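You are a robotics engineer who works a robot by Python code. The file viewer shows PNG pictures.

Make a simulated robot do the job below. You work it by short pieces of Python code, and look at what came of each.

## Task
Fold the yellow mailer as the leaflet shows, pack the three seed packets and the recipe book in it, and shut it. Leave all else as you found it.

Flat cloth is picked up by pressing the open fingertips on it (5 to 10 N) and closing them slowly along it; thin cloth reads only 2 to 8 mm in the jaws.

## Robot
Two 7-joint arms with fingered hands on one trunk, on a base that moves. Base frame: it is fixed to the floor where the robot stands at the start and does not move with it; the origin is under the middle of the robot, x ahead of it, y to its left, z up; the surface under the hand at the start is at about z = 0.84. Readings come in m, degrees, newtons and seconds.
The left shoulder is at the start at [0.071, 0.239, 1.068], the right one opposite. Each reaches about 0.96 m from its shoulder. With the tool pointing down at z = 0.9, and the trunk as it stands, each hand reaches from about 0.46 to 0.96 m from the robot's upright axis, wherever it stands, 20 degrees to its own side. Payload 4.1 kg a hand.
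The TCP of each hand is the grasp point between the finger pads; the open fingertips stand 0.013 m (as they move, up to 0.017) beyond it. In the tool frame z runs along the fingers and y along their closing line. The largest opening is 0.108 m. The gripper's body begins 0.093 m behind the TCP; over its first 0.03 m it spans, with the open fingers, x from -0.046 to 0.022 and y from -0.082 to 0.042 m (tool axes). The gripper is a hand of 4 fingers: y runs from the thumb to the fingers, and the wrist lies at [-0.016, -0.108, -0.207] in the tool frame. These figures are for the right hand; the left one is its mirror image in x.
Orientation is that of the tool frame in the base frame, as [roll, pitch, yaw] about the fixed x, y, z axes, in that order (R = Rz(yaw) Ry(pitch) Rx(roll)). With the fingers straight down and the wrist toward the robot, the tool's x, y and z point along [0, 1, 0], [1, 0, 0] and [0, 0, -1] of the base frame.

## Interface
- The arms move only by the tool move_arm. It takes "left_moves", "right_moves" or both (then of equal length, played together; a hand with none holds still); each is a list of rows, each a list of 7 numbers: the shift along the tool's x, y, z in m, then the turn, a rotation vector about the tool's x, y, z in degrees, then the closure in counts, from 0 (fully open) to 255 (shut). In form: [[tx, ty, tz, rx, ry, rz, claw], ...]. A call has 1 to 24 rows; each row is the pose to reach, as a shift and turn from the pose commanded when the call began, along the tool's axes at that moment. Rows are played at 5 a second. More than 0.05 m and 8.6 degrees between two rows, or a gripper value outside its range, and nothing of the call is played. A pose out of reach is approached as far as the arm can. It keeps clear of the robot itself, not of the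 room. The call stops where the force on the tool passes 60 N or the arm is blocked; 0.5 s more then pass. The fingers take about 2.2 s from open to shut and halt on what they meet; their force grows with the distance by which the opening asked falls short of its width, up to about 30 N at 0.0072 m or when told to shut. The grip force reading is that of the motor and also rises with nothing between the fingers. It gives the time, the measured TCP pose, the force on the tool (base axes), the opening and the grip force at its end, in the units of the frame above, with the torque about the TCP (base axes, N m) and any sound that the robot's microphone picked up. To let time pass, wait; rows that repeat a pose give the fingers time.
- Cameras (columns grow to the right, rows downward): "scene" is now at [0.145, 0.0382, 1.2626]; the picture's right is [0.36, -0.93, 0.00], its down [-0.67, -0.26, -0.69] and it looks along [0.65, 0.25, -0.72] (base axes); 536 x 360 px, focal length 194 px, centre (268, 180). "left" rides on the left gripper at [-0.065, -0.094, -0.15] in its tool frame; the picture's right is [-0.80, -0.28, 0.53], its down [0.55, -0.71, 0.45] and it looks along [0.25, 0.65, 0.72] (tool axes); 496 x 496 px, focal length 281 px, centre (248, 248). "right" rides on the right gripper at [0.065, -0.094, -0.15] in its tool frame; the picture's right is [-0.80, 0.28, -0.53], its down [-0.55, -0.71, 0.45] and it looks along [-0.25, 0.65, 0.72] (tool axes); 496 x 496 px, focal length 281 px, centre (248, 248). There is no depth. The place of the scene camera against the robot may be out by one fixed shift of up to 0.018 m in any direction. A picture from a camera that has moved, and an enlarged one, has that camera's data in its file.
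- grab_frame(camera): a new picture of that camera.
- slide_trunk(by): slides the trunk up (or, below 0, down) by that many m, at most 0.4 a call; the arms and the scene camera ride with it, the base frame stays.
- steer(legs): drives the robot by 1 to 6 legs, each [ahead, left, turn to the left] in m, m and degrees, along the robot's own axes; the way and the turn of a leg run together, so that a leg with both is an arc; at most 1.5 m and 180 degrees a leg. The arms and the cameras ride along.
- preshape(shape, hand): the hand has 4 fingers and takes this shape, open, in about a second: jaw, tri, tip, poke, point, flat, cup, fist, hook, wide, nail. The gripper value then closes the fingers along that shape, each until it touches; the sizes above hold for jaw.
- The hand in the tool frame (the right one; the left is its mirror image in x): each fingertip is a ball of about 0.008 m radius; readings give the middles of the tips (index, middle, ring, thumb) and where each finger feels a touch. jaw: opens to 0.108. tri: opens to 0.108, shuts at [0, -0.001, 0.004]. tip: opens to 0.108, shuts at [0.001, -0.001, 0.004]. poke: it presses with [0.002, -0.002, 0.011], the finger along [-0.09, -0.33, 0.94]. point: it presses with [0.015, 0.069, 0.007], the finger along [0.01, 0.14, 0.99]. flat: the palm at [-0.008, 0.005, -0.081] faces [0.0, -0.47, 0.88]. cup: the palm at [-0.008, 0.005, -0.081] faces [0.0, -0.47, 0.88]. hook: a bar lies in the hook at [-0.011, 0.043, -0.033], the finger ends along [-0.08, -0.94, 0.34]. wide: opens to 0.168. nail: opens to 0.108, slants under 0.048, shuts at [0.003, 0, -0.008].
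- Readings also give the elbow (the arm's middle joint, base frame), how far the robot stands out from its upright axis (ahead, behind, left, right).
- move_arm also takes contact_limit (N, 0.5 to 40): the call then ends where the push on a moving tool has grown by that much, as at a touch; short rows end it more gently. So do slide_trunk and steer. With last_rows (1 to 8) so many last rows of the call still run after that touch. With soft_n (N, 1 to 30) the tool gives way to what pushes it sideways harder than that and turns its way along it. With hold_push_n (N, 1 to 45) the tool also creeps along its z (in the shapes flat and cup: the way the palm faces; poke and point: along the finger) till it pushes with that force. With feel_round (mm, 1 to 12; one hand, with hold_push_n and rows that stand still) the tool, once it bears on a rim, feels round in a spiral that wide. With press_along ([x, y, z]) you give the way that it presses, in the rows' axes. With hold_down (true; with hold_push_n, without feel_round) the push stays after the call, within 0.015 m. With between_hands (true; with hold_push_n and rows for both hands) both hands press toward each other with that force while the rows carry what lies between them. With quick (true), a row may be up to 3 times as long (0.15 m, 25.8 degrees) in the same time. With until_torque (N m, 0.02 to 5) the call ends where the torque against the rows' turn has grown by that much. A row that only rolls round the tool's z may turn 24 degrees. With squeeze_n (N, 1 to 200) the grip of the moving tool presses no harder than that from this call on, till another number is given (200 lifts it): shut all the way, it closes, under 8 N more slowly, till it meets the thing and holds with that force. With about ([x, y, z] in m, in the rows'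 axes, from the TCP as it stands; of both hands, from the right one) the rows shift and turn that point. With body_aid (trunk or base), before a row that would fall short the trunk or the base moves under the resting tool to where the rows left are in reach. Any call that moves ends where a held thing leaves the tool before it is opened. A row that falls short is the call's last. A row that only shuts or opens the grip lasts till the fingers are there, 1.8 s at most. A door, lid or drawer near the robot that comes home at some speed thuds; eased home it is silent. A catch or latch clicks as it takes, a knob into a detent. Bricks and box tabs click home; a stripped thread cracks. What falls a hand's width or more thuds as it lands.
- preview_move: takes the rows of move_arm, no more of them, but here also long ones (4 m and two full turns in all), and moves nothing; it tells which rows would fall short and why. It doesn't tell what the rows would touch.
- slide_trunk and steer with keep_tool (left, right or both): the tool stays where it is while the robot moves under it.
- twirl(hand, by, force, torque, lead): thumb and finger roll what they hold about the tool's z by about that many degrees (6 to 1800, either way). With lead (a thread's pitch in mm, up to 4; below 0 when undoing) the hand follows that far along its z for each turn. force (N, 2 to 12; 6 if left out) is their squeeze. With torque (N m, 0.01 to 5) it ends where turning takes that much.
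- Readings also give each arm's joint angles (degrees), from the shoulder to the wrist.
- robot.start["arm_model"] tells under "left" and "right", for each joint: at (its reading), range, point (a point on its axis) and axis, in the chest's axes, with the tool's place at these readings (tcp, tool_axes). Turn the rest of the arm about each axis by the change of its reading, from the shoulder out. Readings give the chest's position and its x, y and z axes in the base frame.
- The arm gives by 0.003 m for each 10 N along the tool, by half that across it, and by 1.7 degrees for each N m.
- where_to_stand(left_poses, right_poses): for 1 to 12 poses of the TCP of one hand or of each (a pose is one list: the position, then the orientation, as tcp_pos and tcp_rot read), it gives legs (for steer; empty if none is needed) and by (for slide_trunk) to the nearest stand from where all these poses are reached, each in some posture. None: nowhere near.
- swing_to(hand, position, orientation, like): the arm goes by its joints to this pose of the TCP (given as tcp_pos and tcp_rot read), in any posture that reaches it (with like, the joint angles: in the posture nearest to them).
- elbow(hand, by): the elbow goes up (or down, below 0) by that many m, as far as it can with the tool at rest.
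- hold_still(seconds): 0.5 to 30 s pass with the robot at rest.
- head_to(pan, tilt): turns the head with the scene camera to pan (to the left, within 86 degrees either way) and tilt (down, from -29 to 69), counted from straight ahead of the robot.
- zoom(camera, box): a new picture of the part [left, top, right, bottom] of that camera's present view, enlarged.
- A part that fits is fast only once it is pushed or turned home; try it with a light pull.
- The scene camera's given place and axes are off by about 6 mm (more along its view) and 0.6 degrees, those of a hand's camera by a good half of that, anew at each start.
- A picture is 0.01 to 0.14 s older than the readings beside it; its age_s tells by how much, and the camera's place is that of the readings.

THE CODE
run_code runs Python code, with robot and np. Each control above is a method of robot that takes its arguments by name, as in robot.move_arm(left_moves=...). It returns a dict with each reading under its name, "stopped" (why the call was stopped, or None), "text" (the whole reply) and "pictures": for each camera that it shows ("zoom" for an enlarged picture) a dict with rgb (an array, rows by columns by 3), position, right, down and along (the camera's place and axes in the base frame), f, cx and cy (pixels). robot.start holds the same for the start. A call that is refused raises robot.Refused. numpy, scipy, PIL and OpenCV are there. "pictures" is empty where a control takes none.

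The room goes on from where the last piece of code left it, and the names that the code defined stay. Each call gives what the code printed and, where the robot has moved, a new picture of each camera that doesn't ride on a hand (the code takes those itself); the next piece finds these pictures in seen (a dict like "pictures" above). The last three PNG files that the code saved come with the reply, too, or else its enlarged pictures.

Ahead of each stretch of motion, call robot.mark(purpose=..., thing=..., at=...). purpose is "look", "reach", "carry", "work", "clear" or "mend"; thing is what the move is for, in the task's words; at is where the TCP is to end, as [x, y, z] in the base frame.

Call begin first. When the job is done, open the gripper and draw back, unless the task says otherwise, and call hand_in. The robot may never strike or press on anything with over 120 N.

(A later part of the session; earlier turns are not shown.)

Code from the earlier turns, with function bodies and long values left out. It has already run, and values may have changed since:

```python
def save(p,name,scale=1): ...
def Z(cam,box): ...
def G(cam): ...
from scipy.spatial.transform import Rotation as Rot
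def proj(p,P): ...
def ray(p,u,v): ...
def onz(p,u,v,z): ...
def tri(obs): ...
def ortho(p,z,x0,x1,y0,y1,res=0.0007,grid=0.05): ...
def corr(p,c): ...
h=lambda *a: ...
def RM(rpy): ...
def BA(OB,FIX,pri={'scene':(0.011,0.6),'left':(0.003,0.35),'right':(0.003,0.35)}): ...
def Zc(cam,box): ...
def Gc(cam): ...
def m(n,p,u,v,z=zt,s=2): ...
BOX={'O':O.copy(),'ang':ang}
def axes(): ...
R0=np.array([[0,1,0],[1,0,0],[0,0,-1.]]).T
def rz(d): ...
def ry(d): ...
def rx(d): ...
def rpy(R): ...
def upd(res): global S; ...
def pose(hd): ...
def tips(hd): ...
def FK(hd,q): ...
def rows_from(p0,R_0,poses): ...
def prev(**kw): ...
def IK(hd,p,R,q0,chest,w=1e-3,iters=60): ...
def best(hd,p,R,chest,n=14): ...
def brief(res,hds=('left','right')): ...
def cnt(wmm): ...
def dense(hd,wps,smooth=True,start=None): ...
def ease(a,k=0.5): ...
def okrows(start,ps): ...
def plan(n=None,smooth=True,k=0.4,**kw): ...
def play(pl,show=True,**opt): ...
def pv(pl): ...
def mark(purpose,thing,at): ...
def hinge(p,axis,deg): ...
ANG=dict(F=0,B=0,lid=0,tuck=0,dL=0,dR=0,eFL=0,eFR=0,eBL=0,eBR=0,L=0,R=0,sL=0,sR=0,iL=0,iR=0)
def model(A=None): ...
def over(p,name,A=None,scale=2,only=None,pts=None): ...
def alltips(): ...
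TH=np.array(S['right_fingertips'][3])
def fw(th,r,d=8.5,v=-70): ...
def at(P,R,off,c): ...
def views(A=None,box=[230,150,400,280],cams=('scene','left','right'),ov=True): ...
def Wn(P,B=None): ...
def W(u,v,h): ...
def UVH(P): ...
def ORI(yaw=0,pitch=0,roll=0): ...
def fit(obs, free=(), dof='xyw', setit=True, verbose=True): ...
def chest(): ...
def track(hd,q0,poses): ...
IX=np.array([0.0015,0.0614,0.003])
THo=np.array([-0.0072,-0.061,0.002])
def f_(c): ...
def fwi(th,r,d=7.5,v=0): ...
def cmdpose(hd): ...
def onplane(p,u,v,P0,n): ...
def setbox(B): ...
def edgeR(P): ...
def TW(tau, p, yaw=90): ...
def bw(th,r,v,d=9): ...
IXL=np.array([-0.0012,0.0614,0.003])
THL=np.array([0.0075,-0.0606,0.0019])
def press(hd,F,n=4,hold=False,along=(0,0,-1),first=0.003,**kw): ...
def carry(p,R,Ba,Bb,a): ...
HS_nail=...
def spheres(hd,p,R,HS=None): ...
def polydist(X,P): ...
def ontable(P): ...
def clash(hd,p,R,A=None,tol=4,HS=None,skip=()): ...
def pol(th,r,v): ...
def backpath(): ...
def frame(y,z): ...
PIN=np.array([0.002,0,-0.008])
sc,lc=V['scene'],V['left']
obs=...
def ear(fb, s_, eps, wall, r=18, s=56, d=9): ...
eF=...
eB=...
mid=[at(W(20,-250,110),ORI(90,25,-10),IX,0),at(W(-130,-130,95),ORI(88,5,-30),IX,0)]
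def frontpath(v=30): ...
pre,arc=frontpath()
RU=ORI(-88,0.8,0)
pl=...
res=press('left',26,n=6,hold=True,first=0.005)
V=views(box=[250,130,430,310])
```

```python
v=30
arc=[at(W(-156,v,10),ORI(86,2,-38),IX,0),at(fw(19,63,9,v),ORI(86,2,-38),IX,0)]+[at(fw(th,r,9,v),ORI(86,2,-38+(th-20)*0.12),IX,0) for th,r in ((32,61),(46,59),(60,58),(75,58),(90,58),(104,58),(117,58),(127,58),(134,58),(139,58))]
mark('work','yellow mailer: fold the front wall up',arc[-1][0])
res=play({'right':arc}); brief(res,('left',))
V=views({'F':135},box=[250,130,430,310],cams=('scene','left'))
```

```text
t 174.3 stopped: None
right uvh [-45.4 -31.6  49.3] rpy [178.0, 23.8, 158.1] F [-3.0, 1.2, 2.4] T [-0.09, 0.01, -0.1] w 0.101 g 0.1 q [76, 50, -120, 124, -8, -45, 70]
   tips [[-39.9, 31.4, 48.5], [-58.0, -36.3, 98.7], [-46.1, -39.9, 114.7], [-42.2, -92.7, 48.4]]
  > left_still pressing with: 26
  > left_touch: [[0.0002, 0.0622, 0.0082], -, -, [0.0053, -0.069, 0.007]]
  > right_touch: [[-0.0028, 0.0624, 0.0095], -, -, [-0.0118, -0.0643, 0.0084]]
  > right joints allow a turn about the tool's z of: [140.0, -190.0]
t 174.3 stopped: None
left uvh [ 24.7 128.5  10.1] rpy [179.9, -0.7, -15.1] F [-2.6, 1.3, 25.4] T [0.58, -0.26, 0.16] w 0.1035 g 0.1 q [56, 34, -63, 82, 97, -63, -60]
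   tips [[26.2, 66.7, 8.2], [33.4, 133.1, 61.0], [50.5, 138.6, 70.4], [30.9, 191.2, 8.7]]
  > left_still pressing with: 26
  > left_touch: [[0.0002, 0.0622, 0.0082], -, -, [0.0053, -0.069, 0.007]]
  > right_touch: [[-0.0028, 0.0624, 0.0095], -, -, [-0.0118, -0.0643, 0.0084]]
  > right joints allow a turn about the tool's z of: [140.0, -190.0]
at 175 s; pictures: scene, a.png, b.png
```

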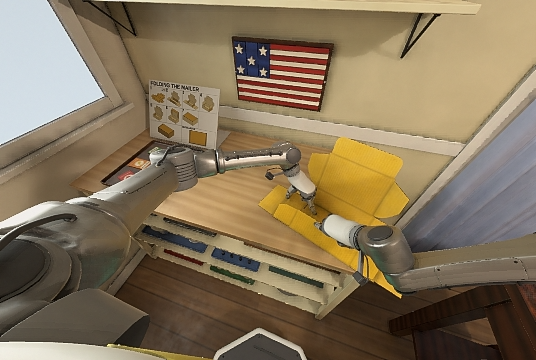

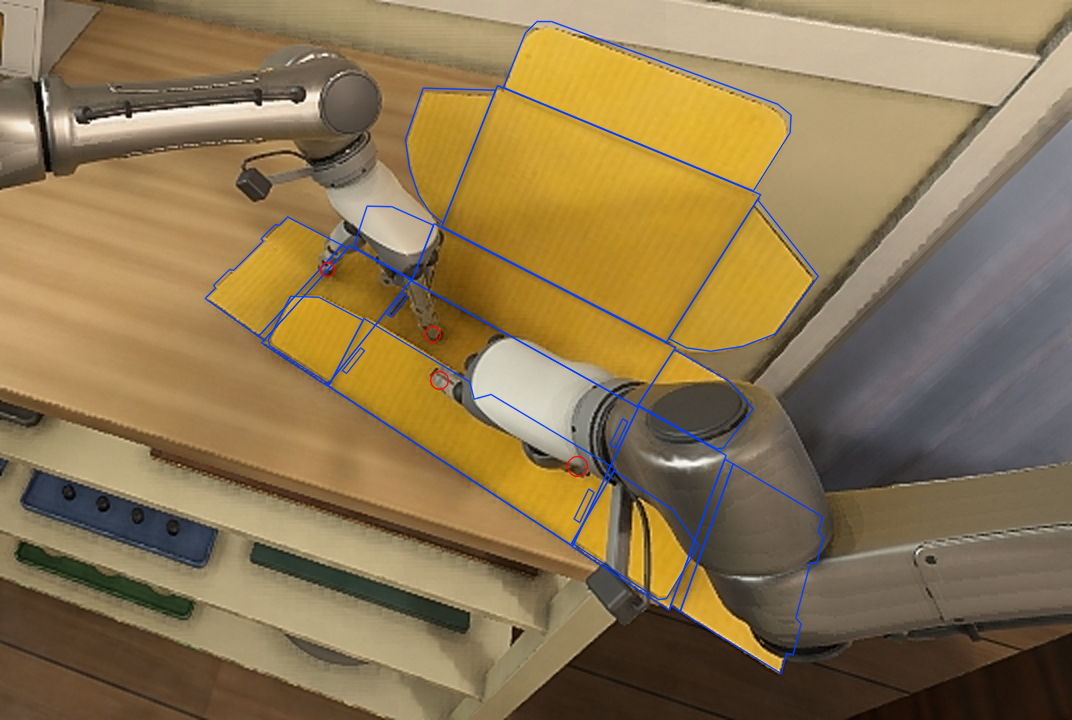

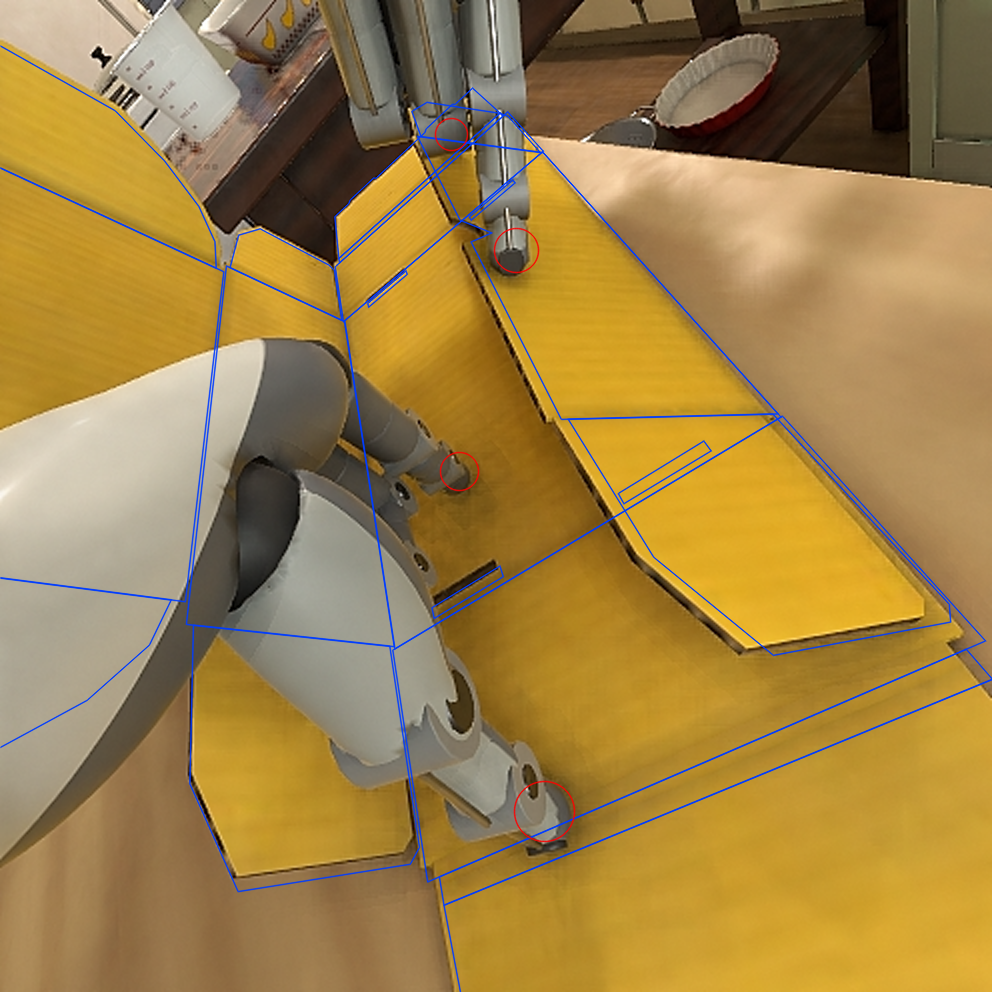

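```python
for nm in ('eF','eB'):
    print(nm)
    for p,R,c in globals()[nm]:
        print(np.round(UVH(p+R@IX),0), np.round(rpy(BOX['R'].T@R@R0.T),0), c)
print(IX,THo,IXL,THL,TH,PIN)
V=views({'F':137},box=[250,130,430,310])
```

```text
eF
[ -99. -171.   11.] [-26.  -8.  92.] 0
[ -78. -173.   18.] [-24.  -8.  92.] 0
[ -57. -166.   24.] [-21.  -8.  93.] 0
[ -40. -152.   28.] [-18.  -8.  94.] 0
[ -30. -133.   30.] [-14.  -8.  96.] 0
[ -26. -116.   28.] [-11.  -8.  98.] 0
[ -28. -100.   26.] [ -9.  -8. 100.] 0
[-33. -87.  24.] [ -8.  -8. 100.] 0
eB
[  99. -171.   11.] [22. -8. 96.] 0
[  78. -173.   18.] [18. -8. 96.] 0
[  57. -166.   24.] [12. -8. 95.] 0
[  40. -152.   28.] [ 6. -8. 94.] 0
[  30. -133.   30.] [ 0. -8. 93.] 0
[  26. -116.   28.] [-3. -8. 92.] 0
[  28. -100.   26.] [-4. -8. 92.] 0
[ 33. -87.  24.] [-4. -8. 92.] 0
[0.0015 0.0614 0.003 ] [-0.0072 -0.061   0.002 ] [-0.0012  0.0614  0.003 ] [ 0.0075 -0.0606  0.0019] [-0.0013 -0.0294 -0.0084] [ 0.002  0.    -0.008]
at 175 s; pictures: a.png, b.png, c.png
```

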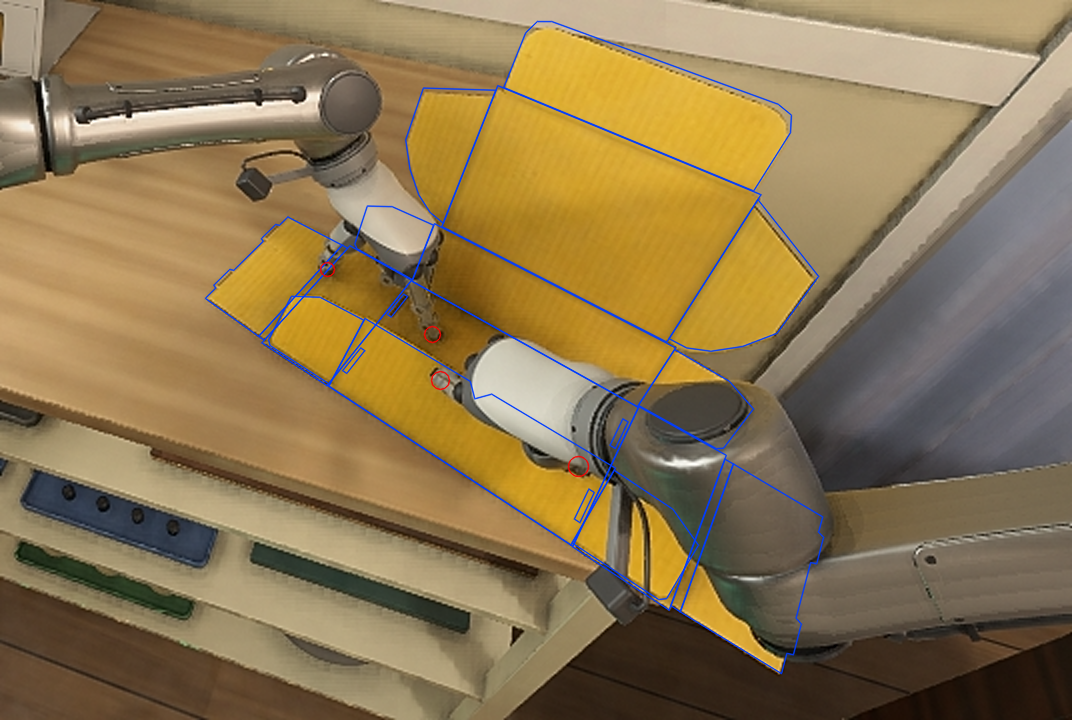

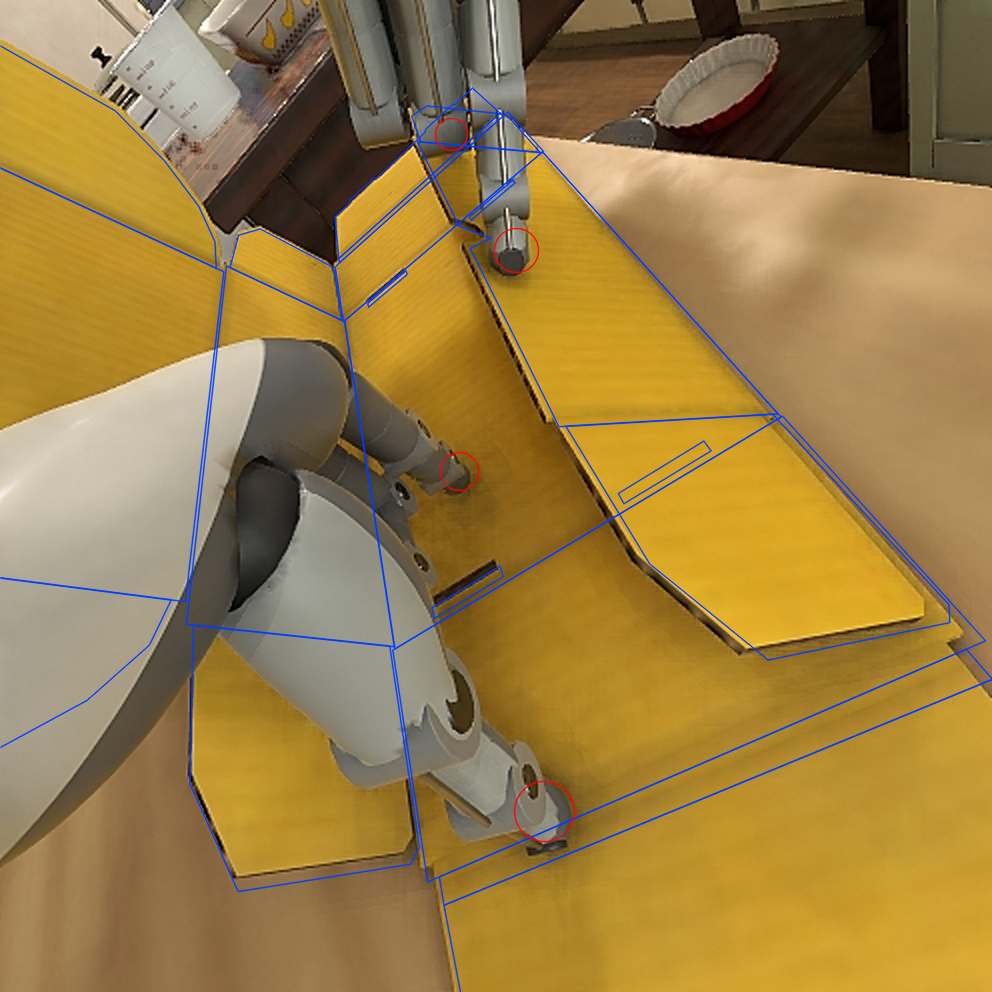

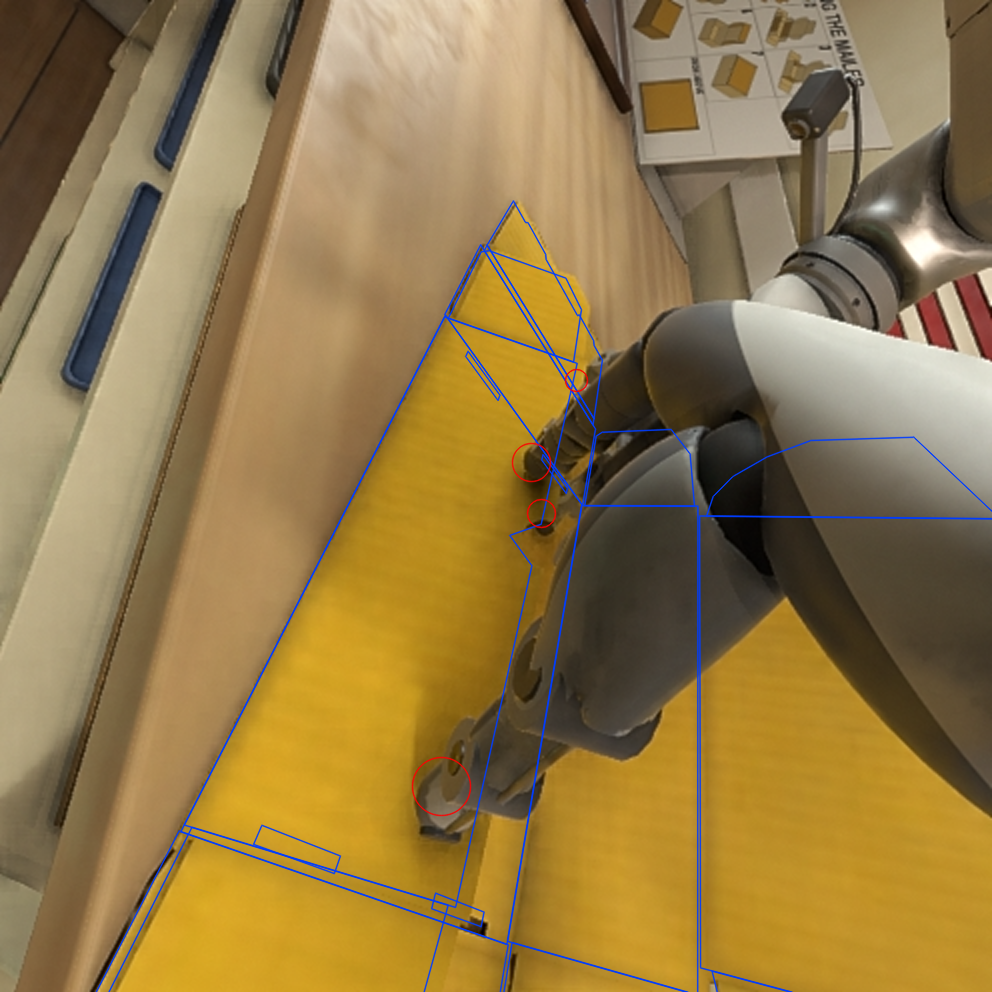

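```python
ANG['F']=72
R1=ORI(86,2,-24)
wp=[at(fw(th,58,9,30),R1,IX,0) for th in (120,100,80)]+[at(fw(62,58,9,10),R1,IX,0),at(W(-118,-80,40),ORI(88,4,-25),IX,0),at(W(-110,-150,20),ORI(91,7,-26),IX,0),eF[0]]
pl=plan(right=wp,n=22)
pv(pl)
for i,(p,R,c) in enumerate(pl['right']):
    x=UVH(p+R@IX); 
    if i>6: print(i,np.round(x),clash('right',p,R,HS=HS_nail))
for p,R,c in eF: print(np.round(UVH(p+R@THo)),clash('right',p,R,{'eFR':140},HS=HS_nail))
```

```text
rows 22
every row is in reach
right fingertips at the last pose, as now bent (base frame): [[0.421, -0.187, 0.853], [0.385, -0.255, 0.894], [0.396, -0.263, 0.909], [0.393, -0.309, 0.839]]
7 [-115.    4.   45.] []
8 [-118.  -10.   44.] []
9 [-120.  -25.   43.] []
10 [-120.  -41.   43.] []
11 [-119.  -58.   42.] []
12 [-119.  -73.   41.] []
13 [-118.  -88.   39.] []
14 [-117. -102.   36.] []
15 [-116. -115.   32.] []
16 [-114. -127.   28.] []
17 [-113. -138.   24.] []
18 [-110. -148.   21.] []
19 [-107. -157.   17.] []
20 [-103. -164.   14.] []
21 [ -99. -171.   11.] []
[ -88. -292.   -1.] []
[ -66. -294.    5.] []
[ -43. -287.   11.] []
[ -24. -273.   14.] []
[  -9. -253.   16.] []
[  -1. -235.   14.] []
[   2. -218.   11.] ['thtip/iR 3']
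[  -3. -205.    9.] ['thtip/sR 1', 'thtip/iR 1']
at 175 s; pictures: scene
```

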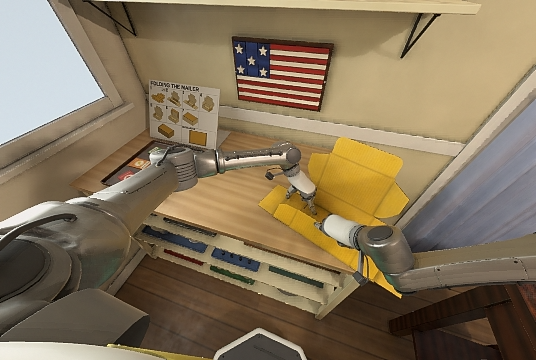

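```python
mark('reach','front right ear of the mailer',pl['right'][-1][0])
res=play(pl)
V=views(box=[250,130,430,310])
```

```text
t 179.7 stopped: None
right uvh [ -97.5 -231.4    5.3] rpy [171.4, 25.3, 160.4] F [-0.1, 0.1, 0.6] T [0.0, 0.01, 0.01] w 0.1033 g 0.0 q [52, 79, -114, 120, -67, -24, 96]
   tips [[-97.5, -171.3, 9.5], [-111.0, -242.4, 53.5], [-99.3, -246.6, 69.5], [-88.9, -291.7, -1.6]]
  > left_still pressing with: 26
  > left_touch: [[-0.0003, 0.0629, 0.0064], -, -, [0.0056, -0.0689, 0.0073]]
  > right joints allow a turn about the tool's z of: [190.0, -260.0]
at 180 s; pictures: scene, a.png, b.png, c.png
```

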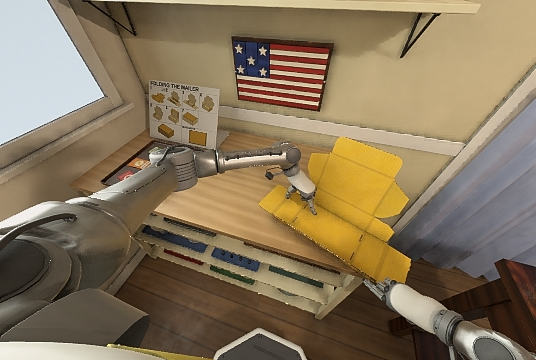

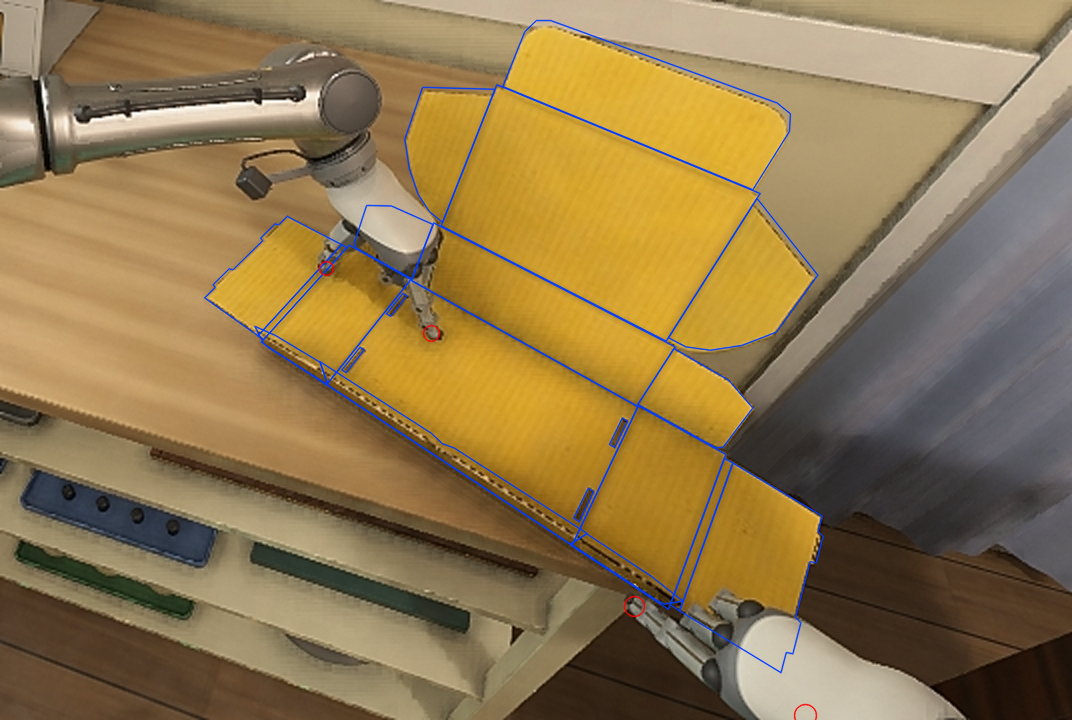

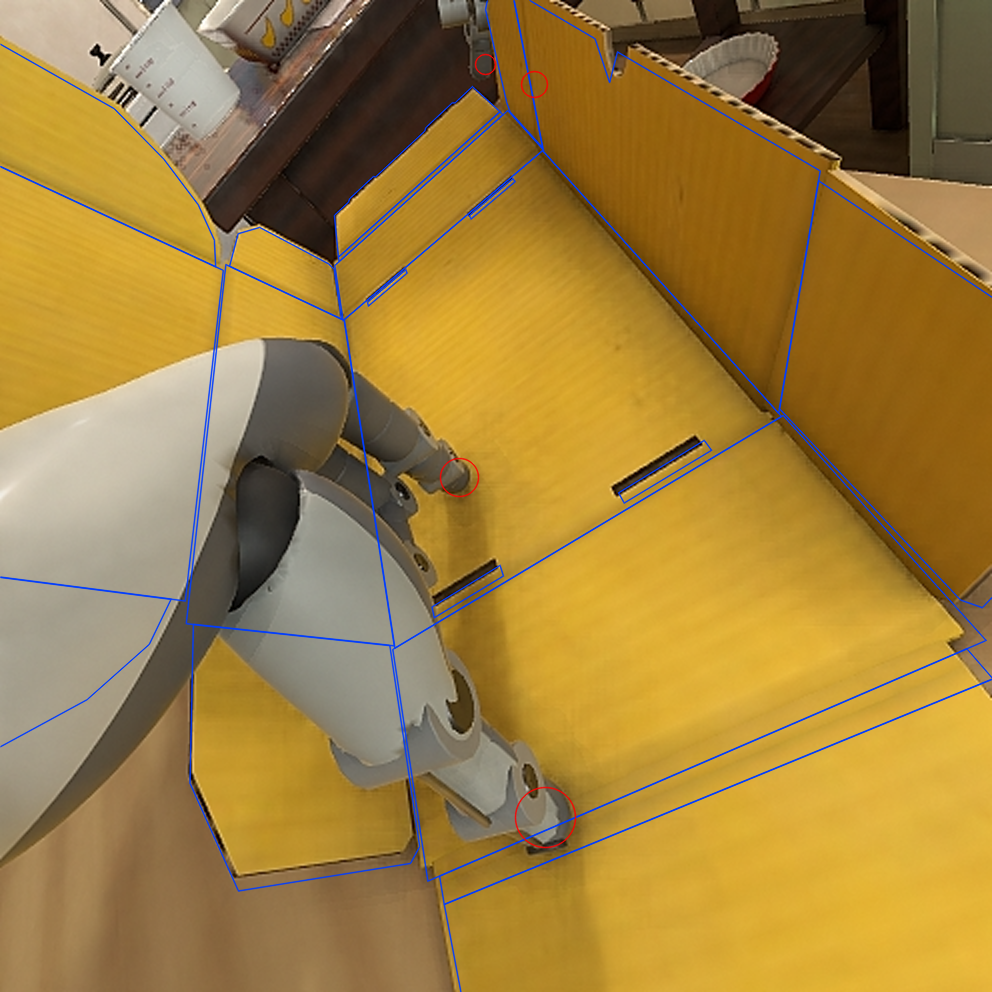

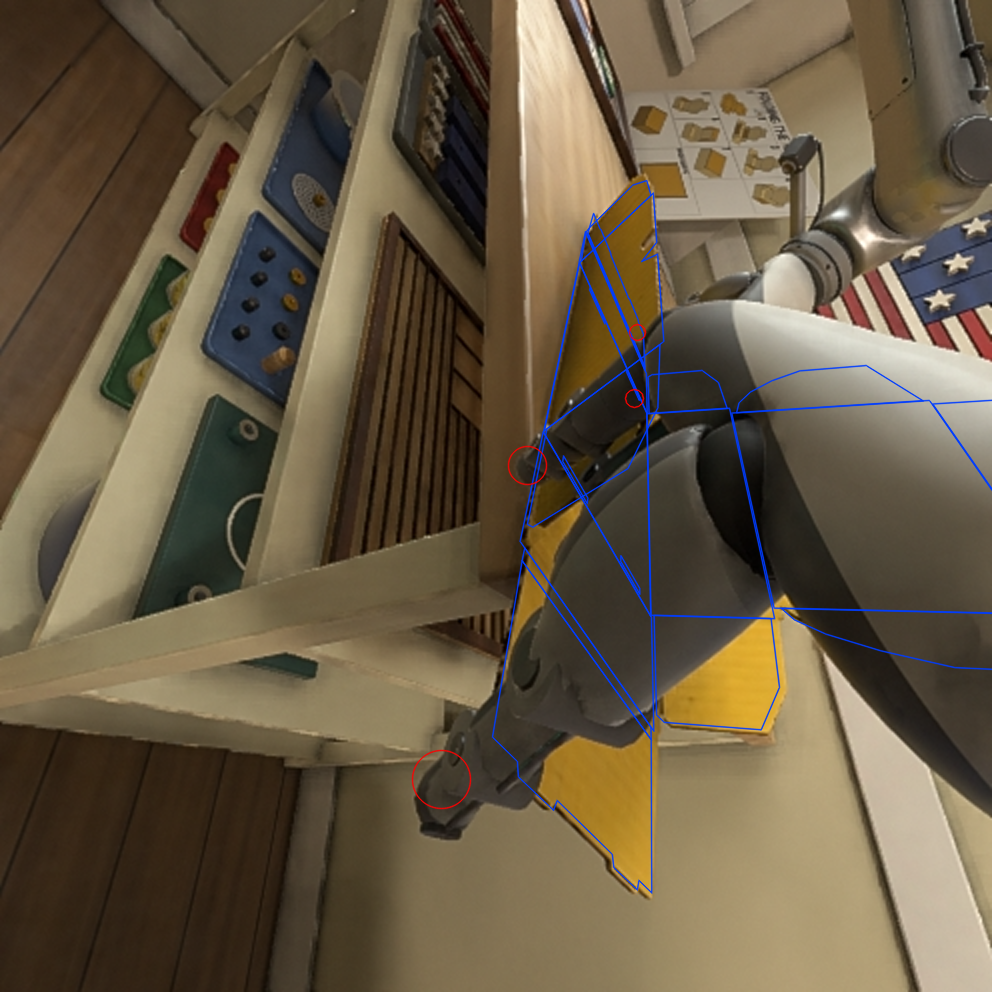

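```python
ANG['F']=71
eps=[0,20,42,64,86,104,120,131]
wp=[]
for (p,R,c),pt in zip(eF[1:],[8,8,8,7,6,5,4]):
    y=np.round(rpy(BOX['R'].T@R@R0.T),0)
    wp.append(at(p+R@IX+[0,0,0.001],ORI(y[2],pt,y[0]),IX,0))
    print(np.round(UVH(wp[-1][0]+wp[-1][1]@IX)),np.round(UVH(wp[-1][0]+wp[-1][1]@THo)),y,np.round(Rot.from_matrix(R.T@wp[-1][1]).magnitude()*57.3,1))
pl=plan(right=wp,n=14)
mark('work','fold the front right ear in',pl['right'][-1][0])
res=play(pl)
V=views({'eFR':130},box=[250,130,430,310])
```

```text
[ -78. -173.   19.] [ -66. -294.    6.] [-24.  -8.  92.] 0.0
[ -57. -166.   25.] [ -43. -287.   12.] [-21.  -8.  93.] 0.0
[ -40. -152.   29.] [ -24. -273.   15.] [-18.  -8.  94.] 0.0
[ -30. -133.   31.] [  -9. -254.   19.] [-14.  -8.  96.] 1.0
[ -26. -116.   29.] [  -1. -235.   19.] [-11.  -8.  98.] 2.0
[ -28. -100.   27.] [   2. -219.   19.] [ -9.  -8. 100.] 3.0
[-33. -87.  25.] [  -3. -205.   18.] [ -8.  -8. 100.] 4.0
t 183.3 stopped: None
right uvh [ -20.5 -145.7   22.9] rpy [175.4, 8.3, 172.2] F [0.7, -0.3, -0.2] T [-0.01, -0.02, -0.06] w 0.0993 g 0.1 q [46, 67, -78, 102, -72, 26, 114]
   tips [[-31.2, -83.5, 25.8], [-17.7, -153.4, 73.5], [-1.4, -153.8, 85.5], [-2.7, -204.0, 17.2]]
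  > left_still pressing with: 26
  > left_touch: [[0.0003, 0.0631, 0.0067], -, -, [0.0049, -0.068, 0.0078]]
  > right_touch: [[0.005, 0.0701, 0.0022], -, -, -]
  > right joints allow a turn about the tool's z of: [10.0, -270.0]
at 184 s; pictures: scene, a.png, b.png, c.png
```

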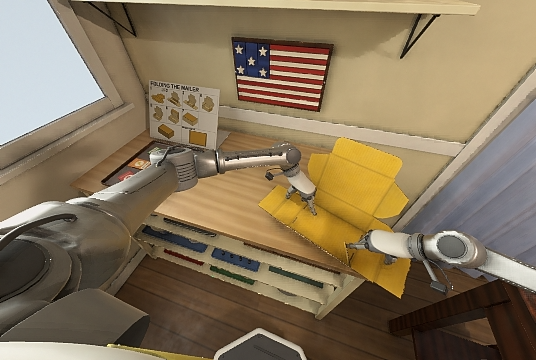

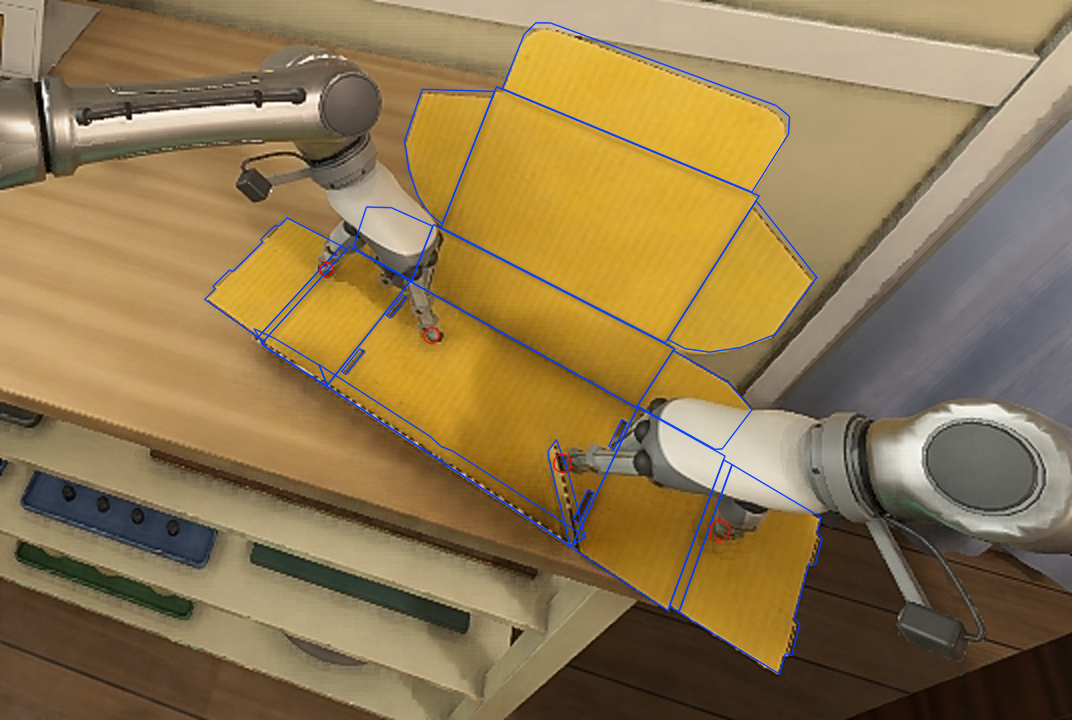

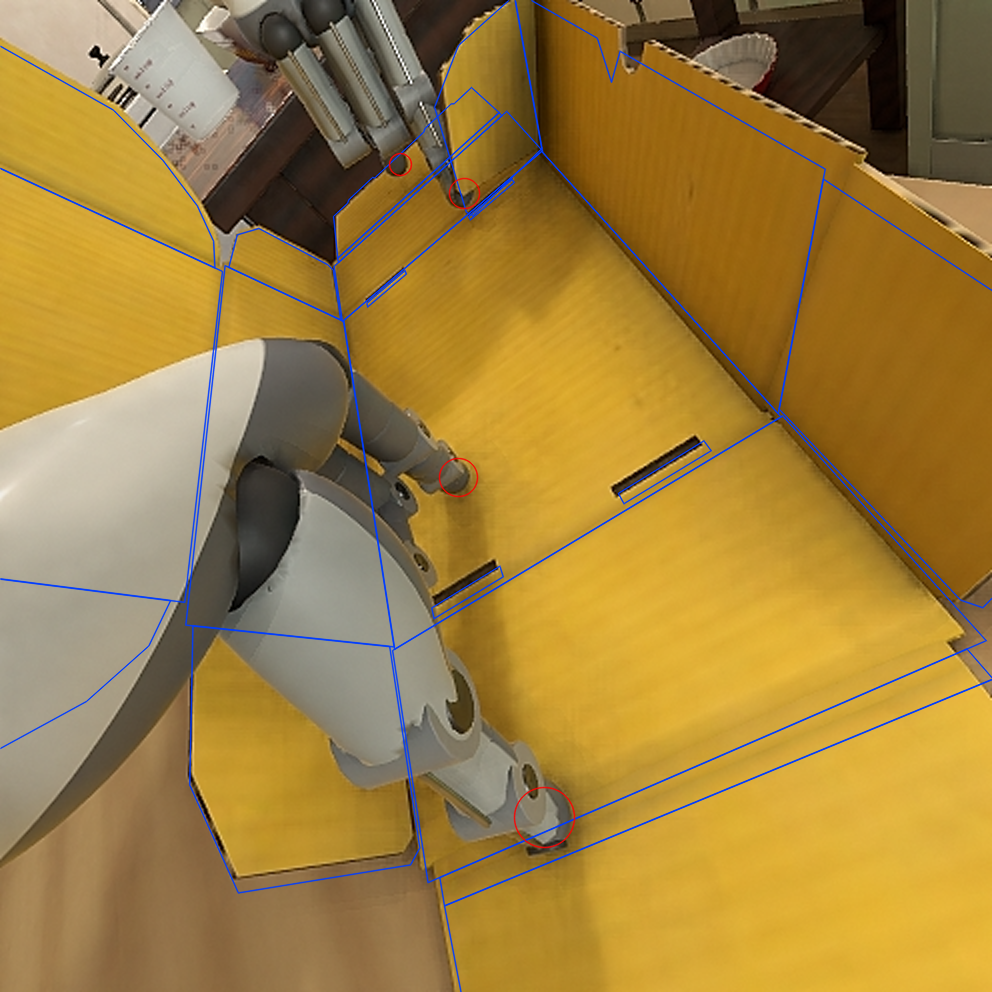

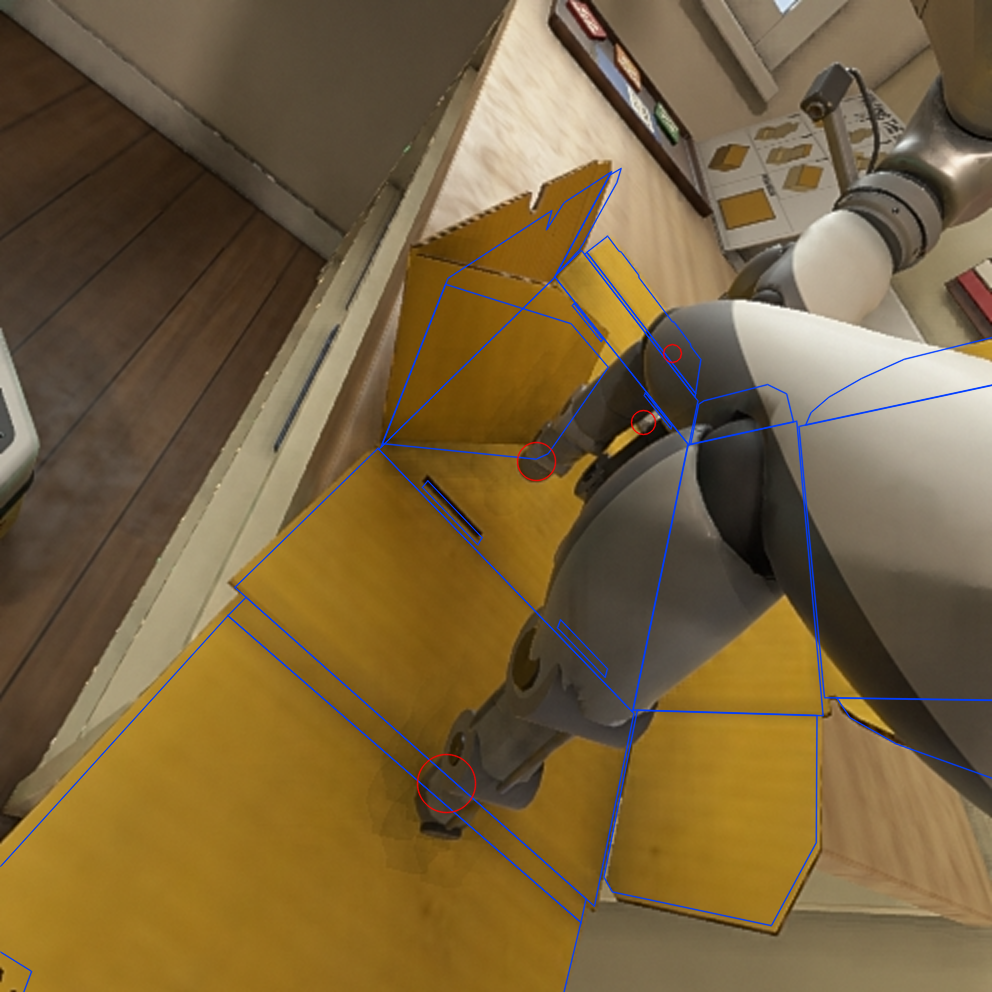

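```python
fit([(V['left'],862,152,'F',5),(V['right'],412,248,'F',1)],free=('F',),dof='',setit=False)
ANG['eFR']=72; ANG['F']=65
def earpath(fb,sd,wall,spec):
    return [ear(fb,sd,e,wall,r=r,s=s) for e,r,s in spec]
spec=[(-8,18,55),(20,22,56),(42,25,56),(64,25,56),(86,21,56),(104,15,56),(120,9,56),(132,5,56)]
P=earpath(1,-1,72,spec)
ori=[(96,8,22),(96,8,18),(95,8,12),(94,8,6),(93,6,0),(92,4,-3),(92,2,-4),(92,0,-4)]
eB=[at(p,ORI(*o),IX,0) for p,o in zip(P,ori)]
for (p,R,c),sp in zip(eB,spec): print(np.round(UVH(p+R@IX)),np.round(UVH(p+R@THo)),clash('right',p,R,{'eBR':sp[0]},HS=HS_nail))
go=[at(W(-24,-125,31),ORI(98,5,-8),IX,0),at(W(-2,-172,27),ORI(97,7,0),IX,0),at(W(48,-203,21),ORI(96,8,12),IX,0),at(W(86,-206,16),ORI(96,8,20),IX,0),at(W(101,-192,14),ORI(96,8,22),IX,0),eB[0]]
pl=plan(right=go,n=16)
pv(pl)
for i,(p,R,c) in enumerate(pl['right']):
    print(i,np.round(UVH(p+R@IX)),clash('right',p,R,HS=HS_nail))
```

```text
O [ 0.5628 -0.0572  0.8415] rpy [  0.       0.     -17.3741] {'F': np.float64(62.7)} res [11. 14.]
[  99. -170.   11.] [ 120. -289.   -8.] ['ixtip/eBR 1', 'ixDIP/eBR 0', 'ixPIP/eBR 2']
[  75. -172.   23.] [  96. -292.    4.] ['ixtip/eBR 1', 'ixDIP/eBR 3']
[  56. -164.   32.] [  76. -284.   14.] ['ixtip/eBR 1']
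[  42. -149.   37.] [  59. -269.   20.] ['ixtip/eBR 1']
[  32. -129.   36.] [  47. -251.   24.] ['ixtip/eBR 1']
[  29. -112.   31.] [  42. -234.   24.] ['ixtip/eBR 1']
[ 30. -96.  24.] [  43. -218.   21.] ['ixtip/eBR 1']
[ 34. -86.  18.] [  47. -208.   20.] ['ixtip/eBR 2']
rows 16
every row is in reach
right fingertips at the last pose, as now bent (base frame): [[0.608, -0.248, 0.852], [0.622, -0.323, 0.89], [0.641, -0.33, 0.891], [0.591, -0.368, 0.834]]
0 [-31. -96.  27.] []
1 [ -29. -108.   29.] ['ixPIP/eFR 1']
2 [ -26. -121.   31.] ['ixDIP/eFR 0', 'ixPIP/eFR -4']
3 [ -20. -135.   31.] ['ixtip/eFR -5', 'ixDIP/eFR -3']
4 [ -13. -152.   30.] []
5 [  -5. -167.   28.] []
6 [   5. -180.   26.] []
7 [  18. -191.   24.] []
8 [  34. -198.   23.] []
9 [  49. -203.   21.] []
10 [  64. -207.   19.] []
11 [  79. -207.   17.] []
12 [  92. -203.   15.] []
13 [ 101. -192.   14.] []
14 [ 102. -181.   12.] []
15 [  99. -170.   11.] []
at 184 s; pictures: scene
```

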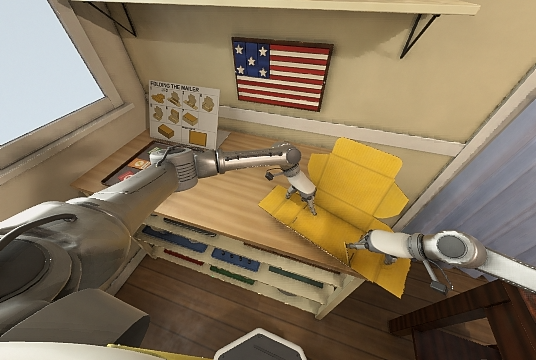

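```python
go=[at(W(-27,-122,30),ORI(98,5,-8),IX,0),at(W(-15,-165,28),ORI(97,7,-2),IX,0),at(W(42,-202,21),ORI(96,8,12),IX,0),at(W(86,-206,16),ORI(96,8,21),IX,0),at(W(102,-192,14),ORI(96,8,23),IX,0),at(W(101,-174,13),ORI(96,8,23),IX,0)]
print(prev(right=go+eB[1:]))
pl=plan(right=go,n=15)
mark('reach','back right ear of the mailer',pl['right'][-1][0])
res=play(pl)
V=views(box=[250,130,430,310])
```

```text
every row is in reach
right fingertips at the last pose, as now bent (base frame): [[0.57, -0.149, 0.86], [0.558, -0.213, 0.915], [0.574, -0.22, 0.925], [0.545, -0.268, 0.862]]
t 187.9 stopped: None
right uvh [ 108.4 -234.2    7.3] rpy [171.7, -22.9, 172.0] F [0.2, 0.1, 0.1] T [0.01, -0.03, -0.04] w 0.1058 g 0.0 q [50, 49, -76, 41, -38, 80, 88]
   tips [[100.7, -173.2, 13.1], [137.1, -240.8, 49.2], [157.3, -241.2, 51.0], [120.4, -292.9, -5.2]]
  > left_still pressing with: 26
  > left_touch: [[-0.0003, 0.0636, 0.0076], -, -, [0.0051, -0.0686, 0.0076]]
  > right joints allow a turn about the tool's z of: [60.0, -20.0]
at 188 s; pictures: scene, a.png, b.png, c.png
```

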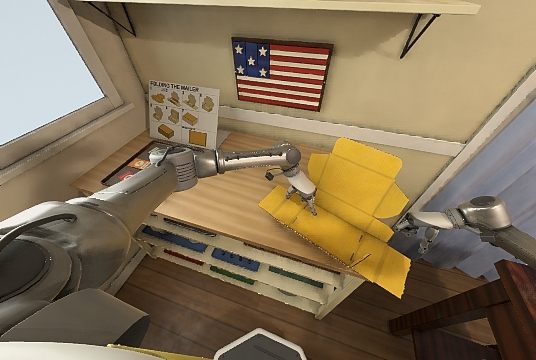

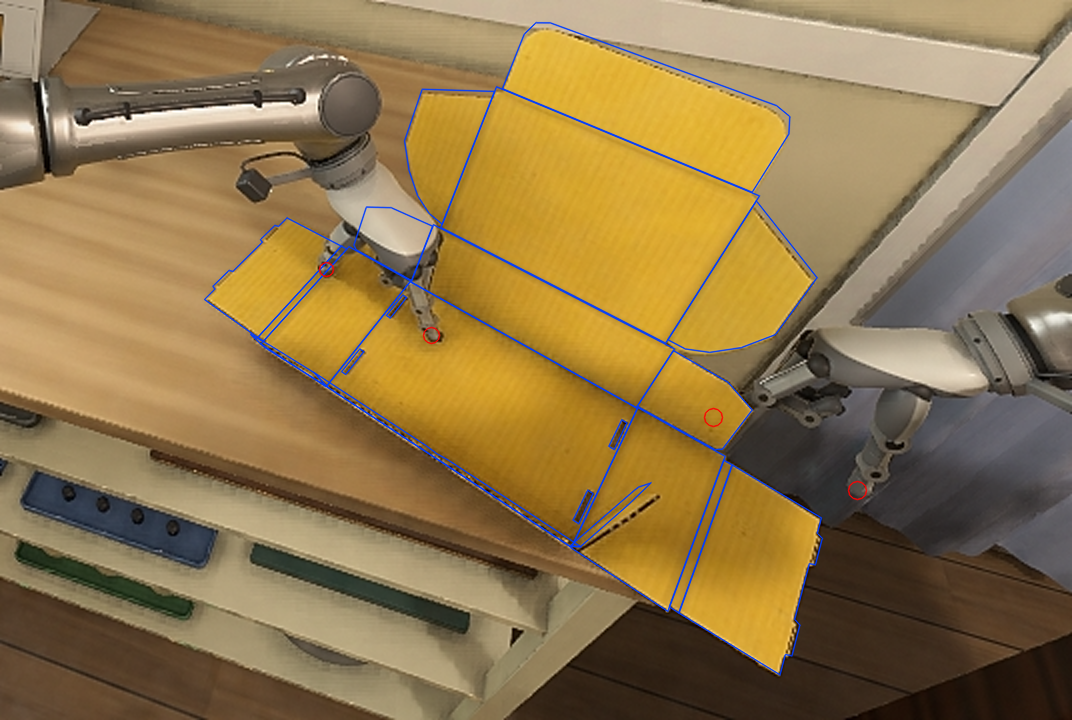

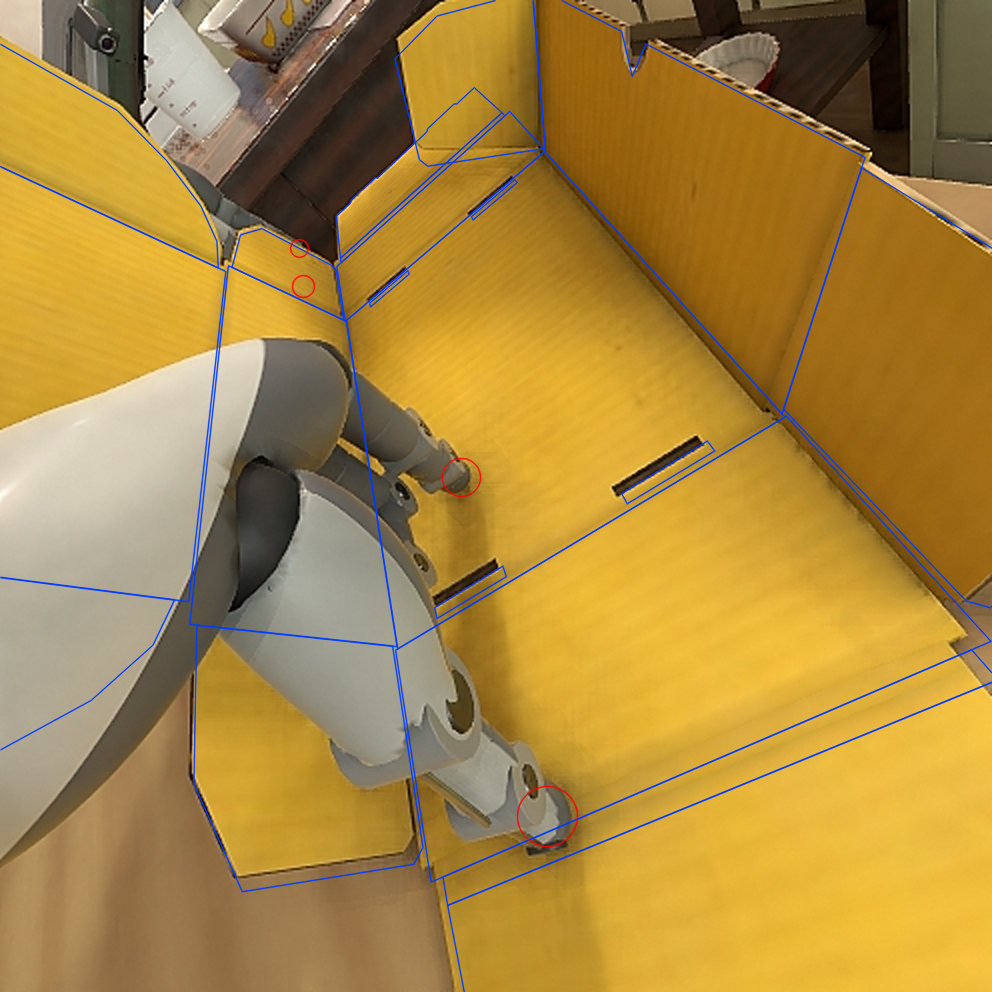

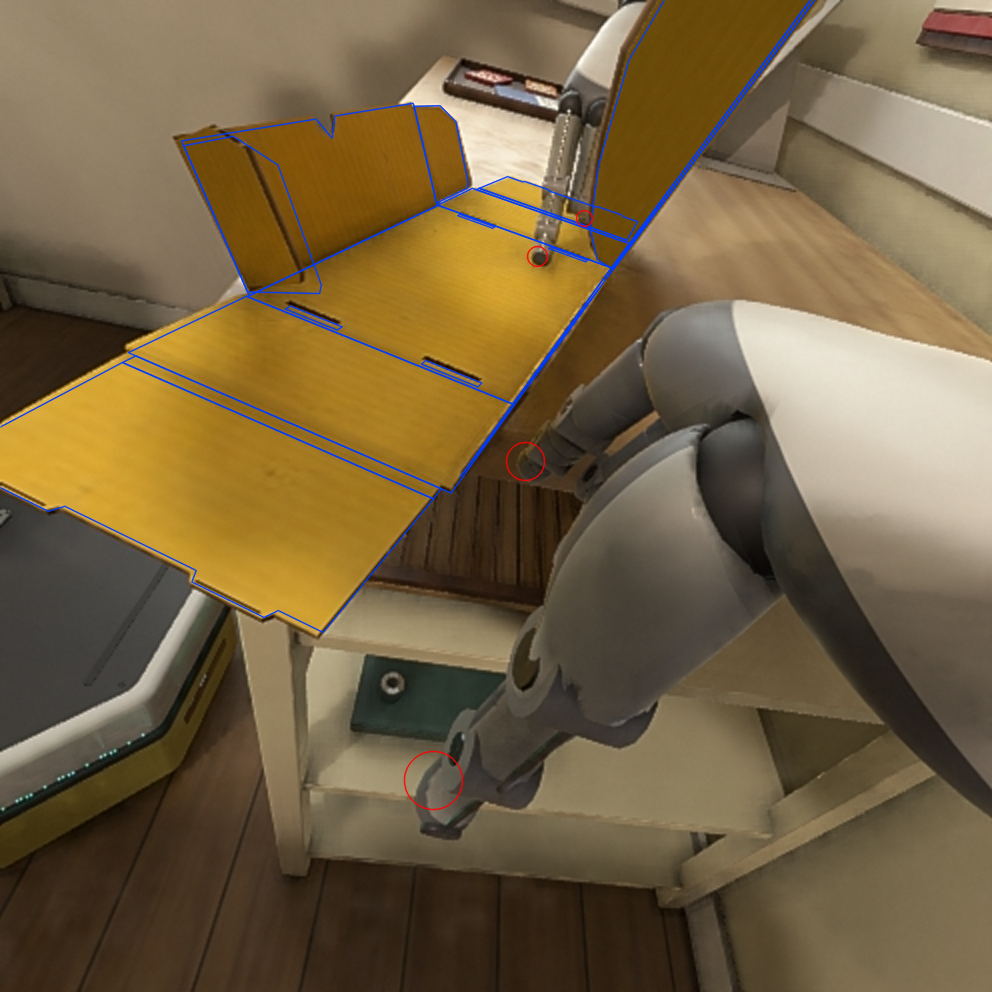

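```python
fit([(V['scene'],659,496,'eFR',2),(V['right'],303,282,'eFR',1),(V['right'],176,137,'F',1),(V['left'],865,155,'F',5)],free=('F','eFR'),dof='',setit=True)
pl=plan(right=eB[1:],n=16)
mark('work','fold the back right ear in',pl['right'][-1][0])
res=play(pl)
V=views({'eBR':130},box=[250,130,430,310])
```

```text
O [ 0.5628 -0.0572  0.8415] rpy [  0.       0.     -17.3741] {'F': np.float64(64.3), 'eFR': np.float64(64.9)} res [11. 16.  6.  4.]
t 191.6 stopped: None
right uvh [  38.1 -145.3   21.9] rpy [179.8, 4.1, 164.7] F [-0.9, -0.2, 0.0] T [0.0, 0.02, 0.07] w 0.0998 g 0.0 q [53, 64, -81, 92, -70, 31, 121]
   tips [[37.1, -92.4, 17.0], [43.5, -149.3, 72.7], [60.4, -151.0, 83.7], [47.5, -205.8, 20.3]]
  > left_still pressing with: 26
  > left_touch: [[-0.0004, 0.0629, 0.0069], -, -, [0.0052, -0.0689, 0.0082]]
  > right_touch: [[-0.0052, 0.0596, 0.0082], -, -, -]
  > right joints allow a turn about the tool's z of: [10.0, -360.0]
at 193 s; pictures: scene, a.png, b.png, c.png
```

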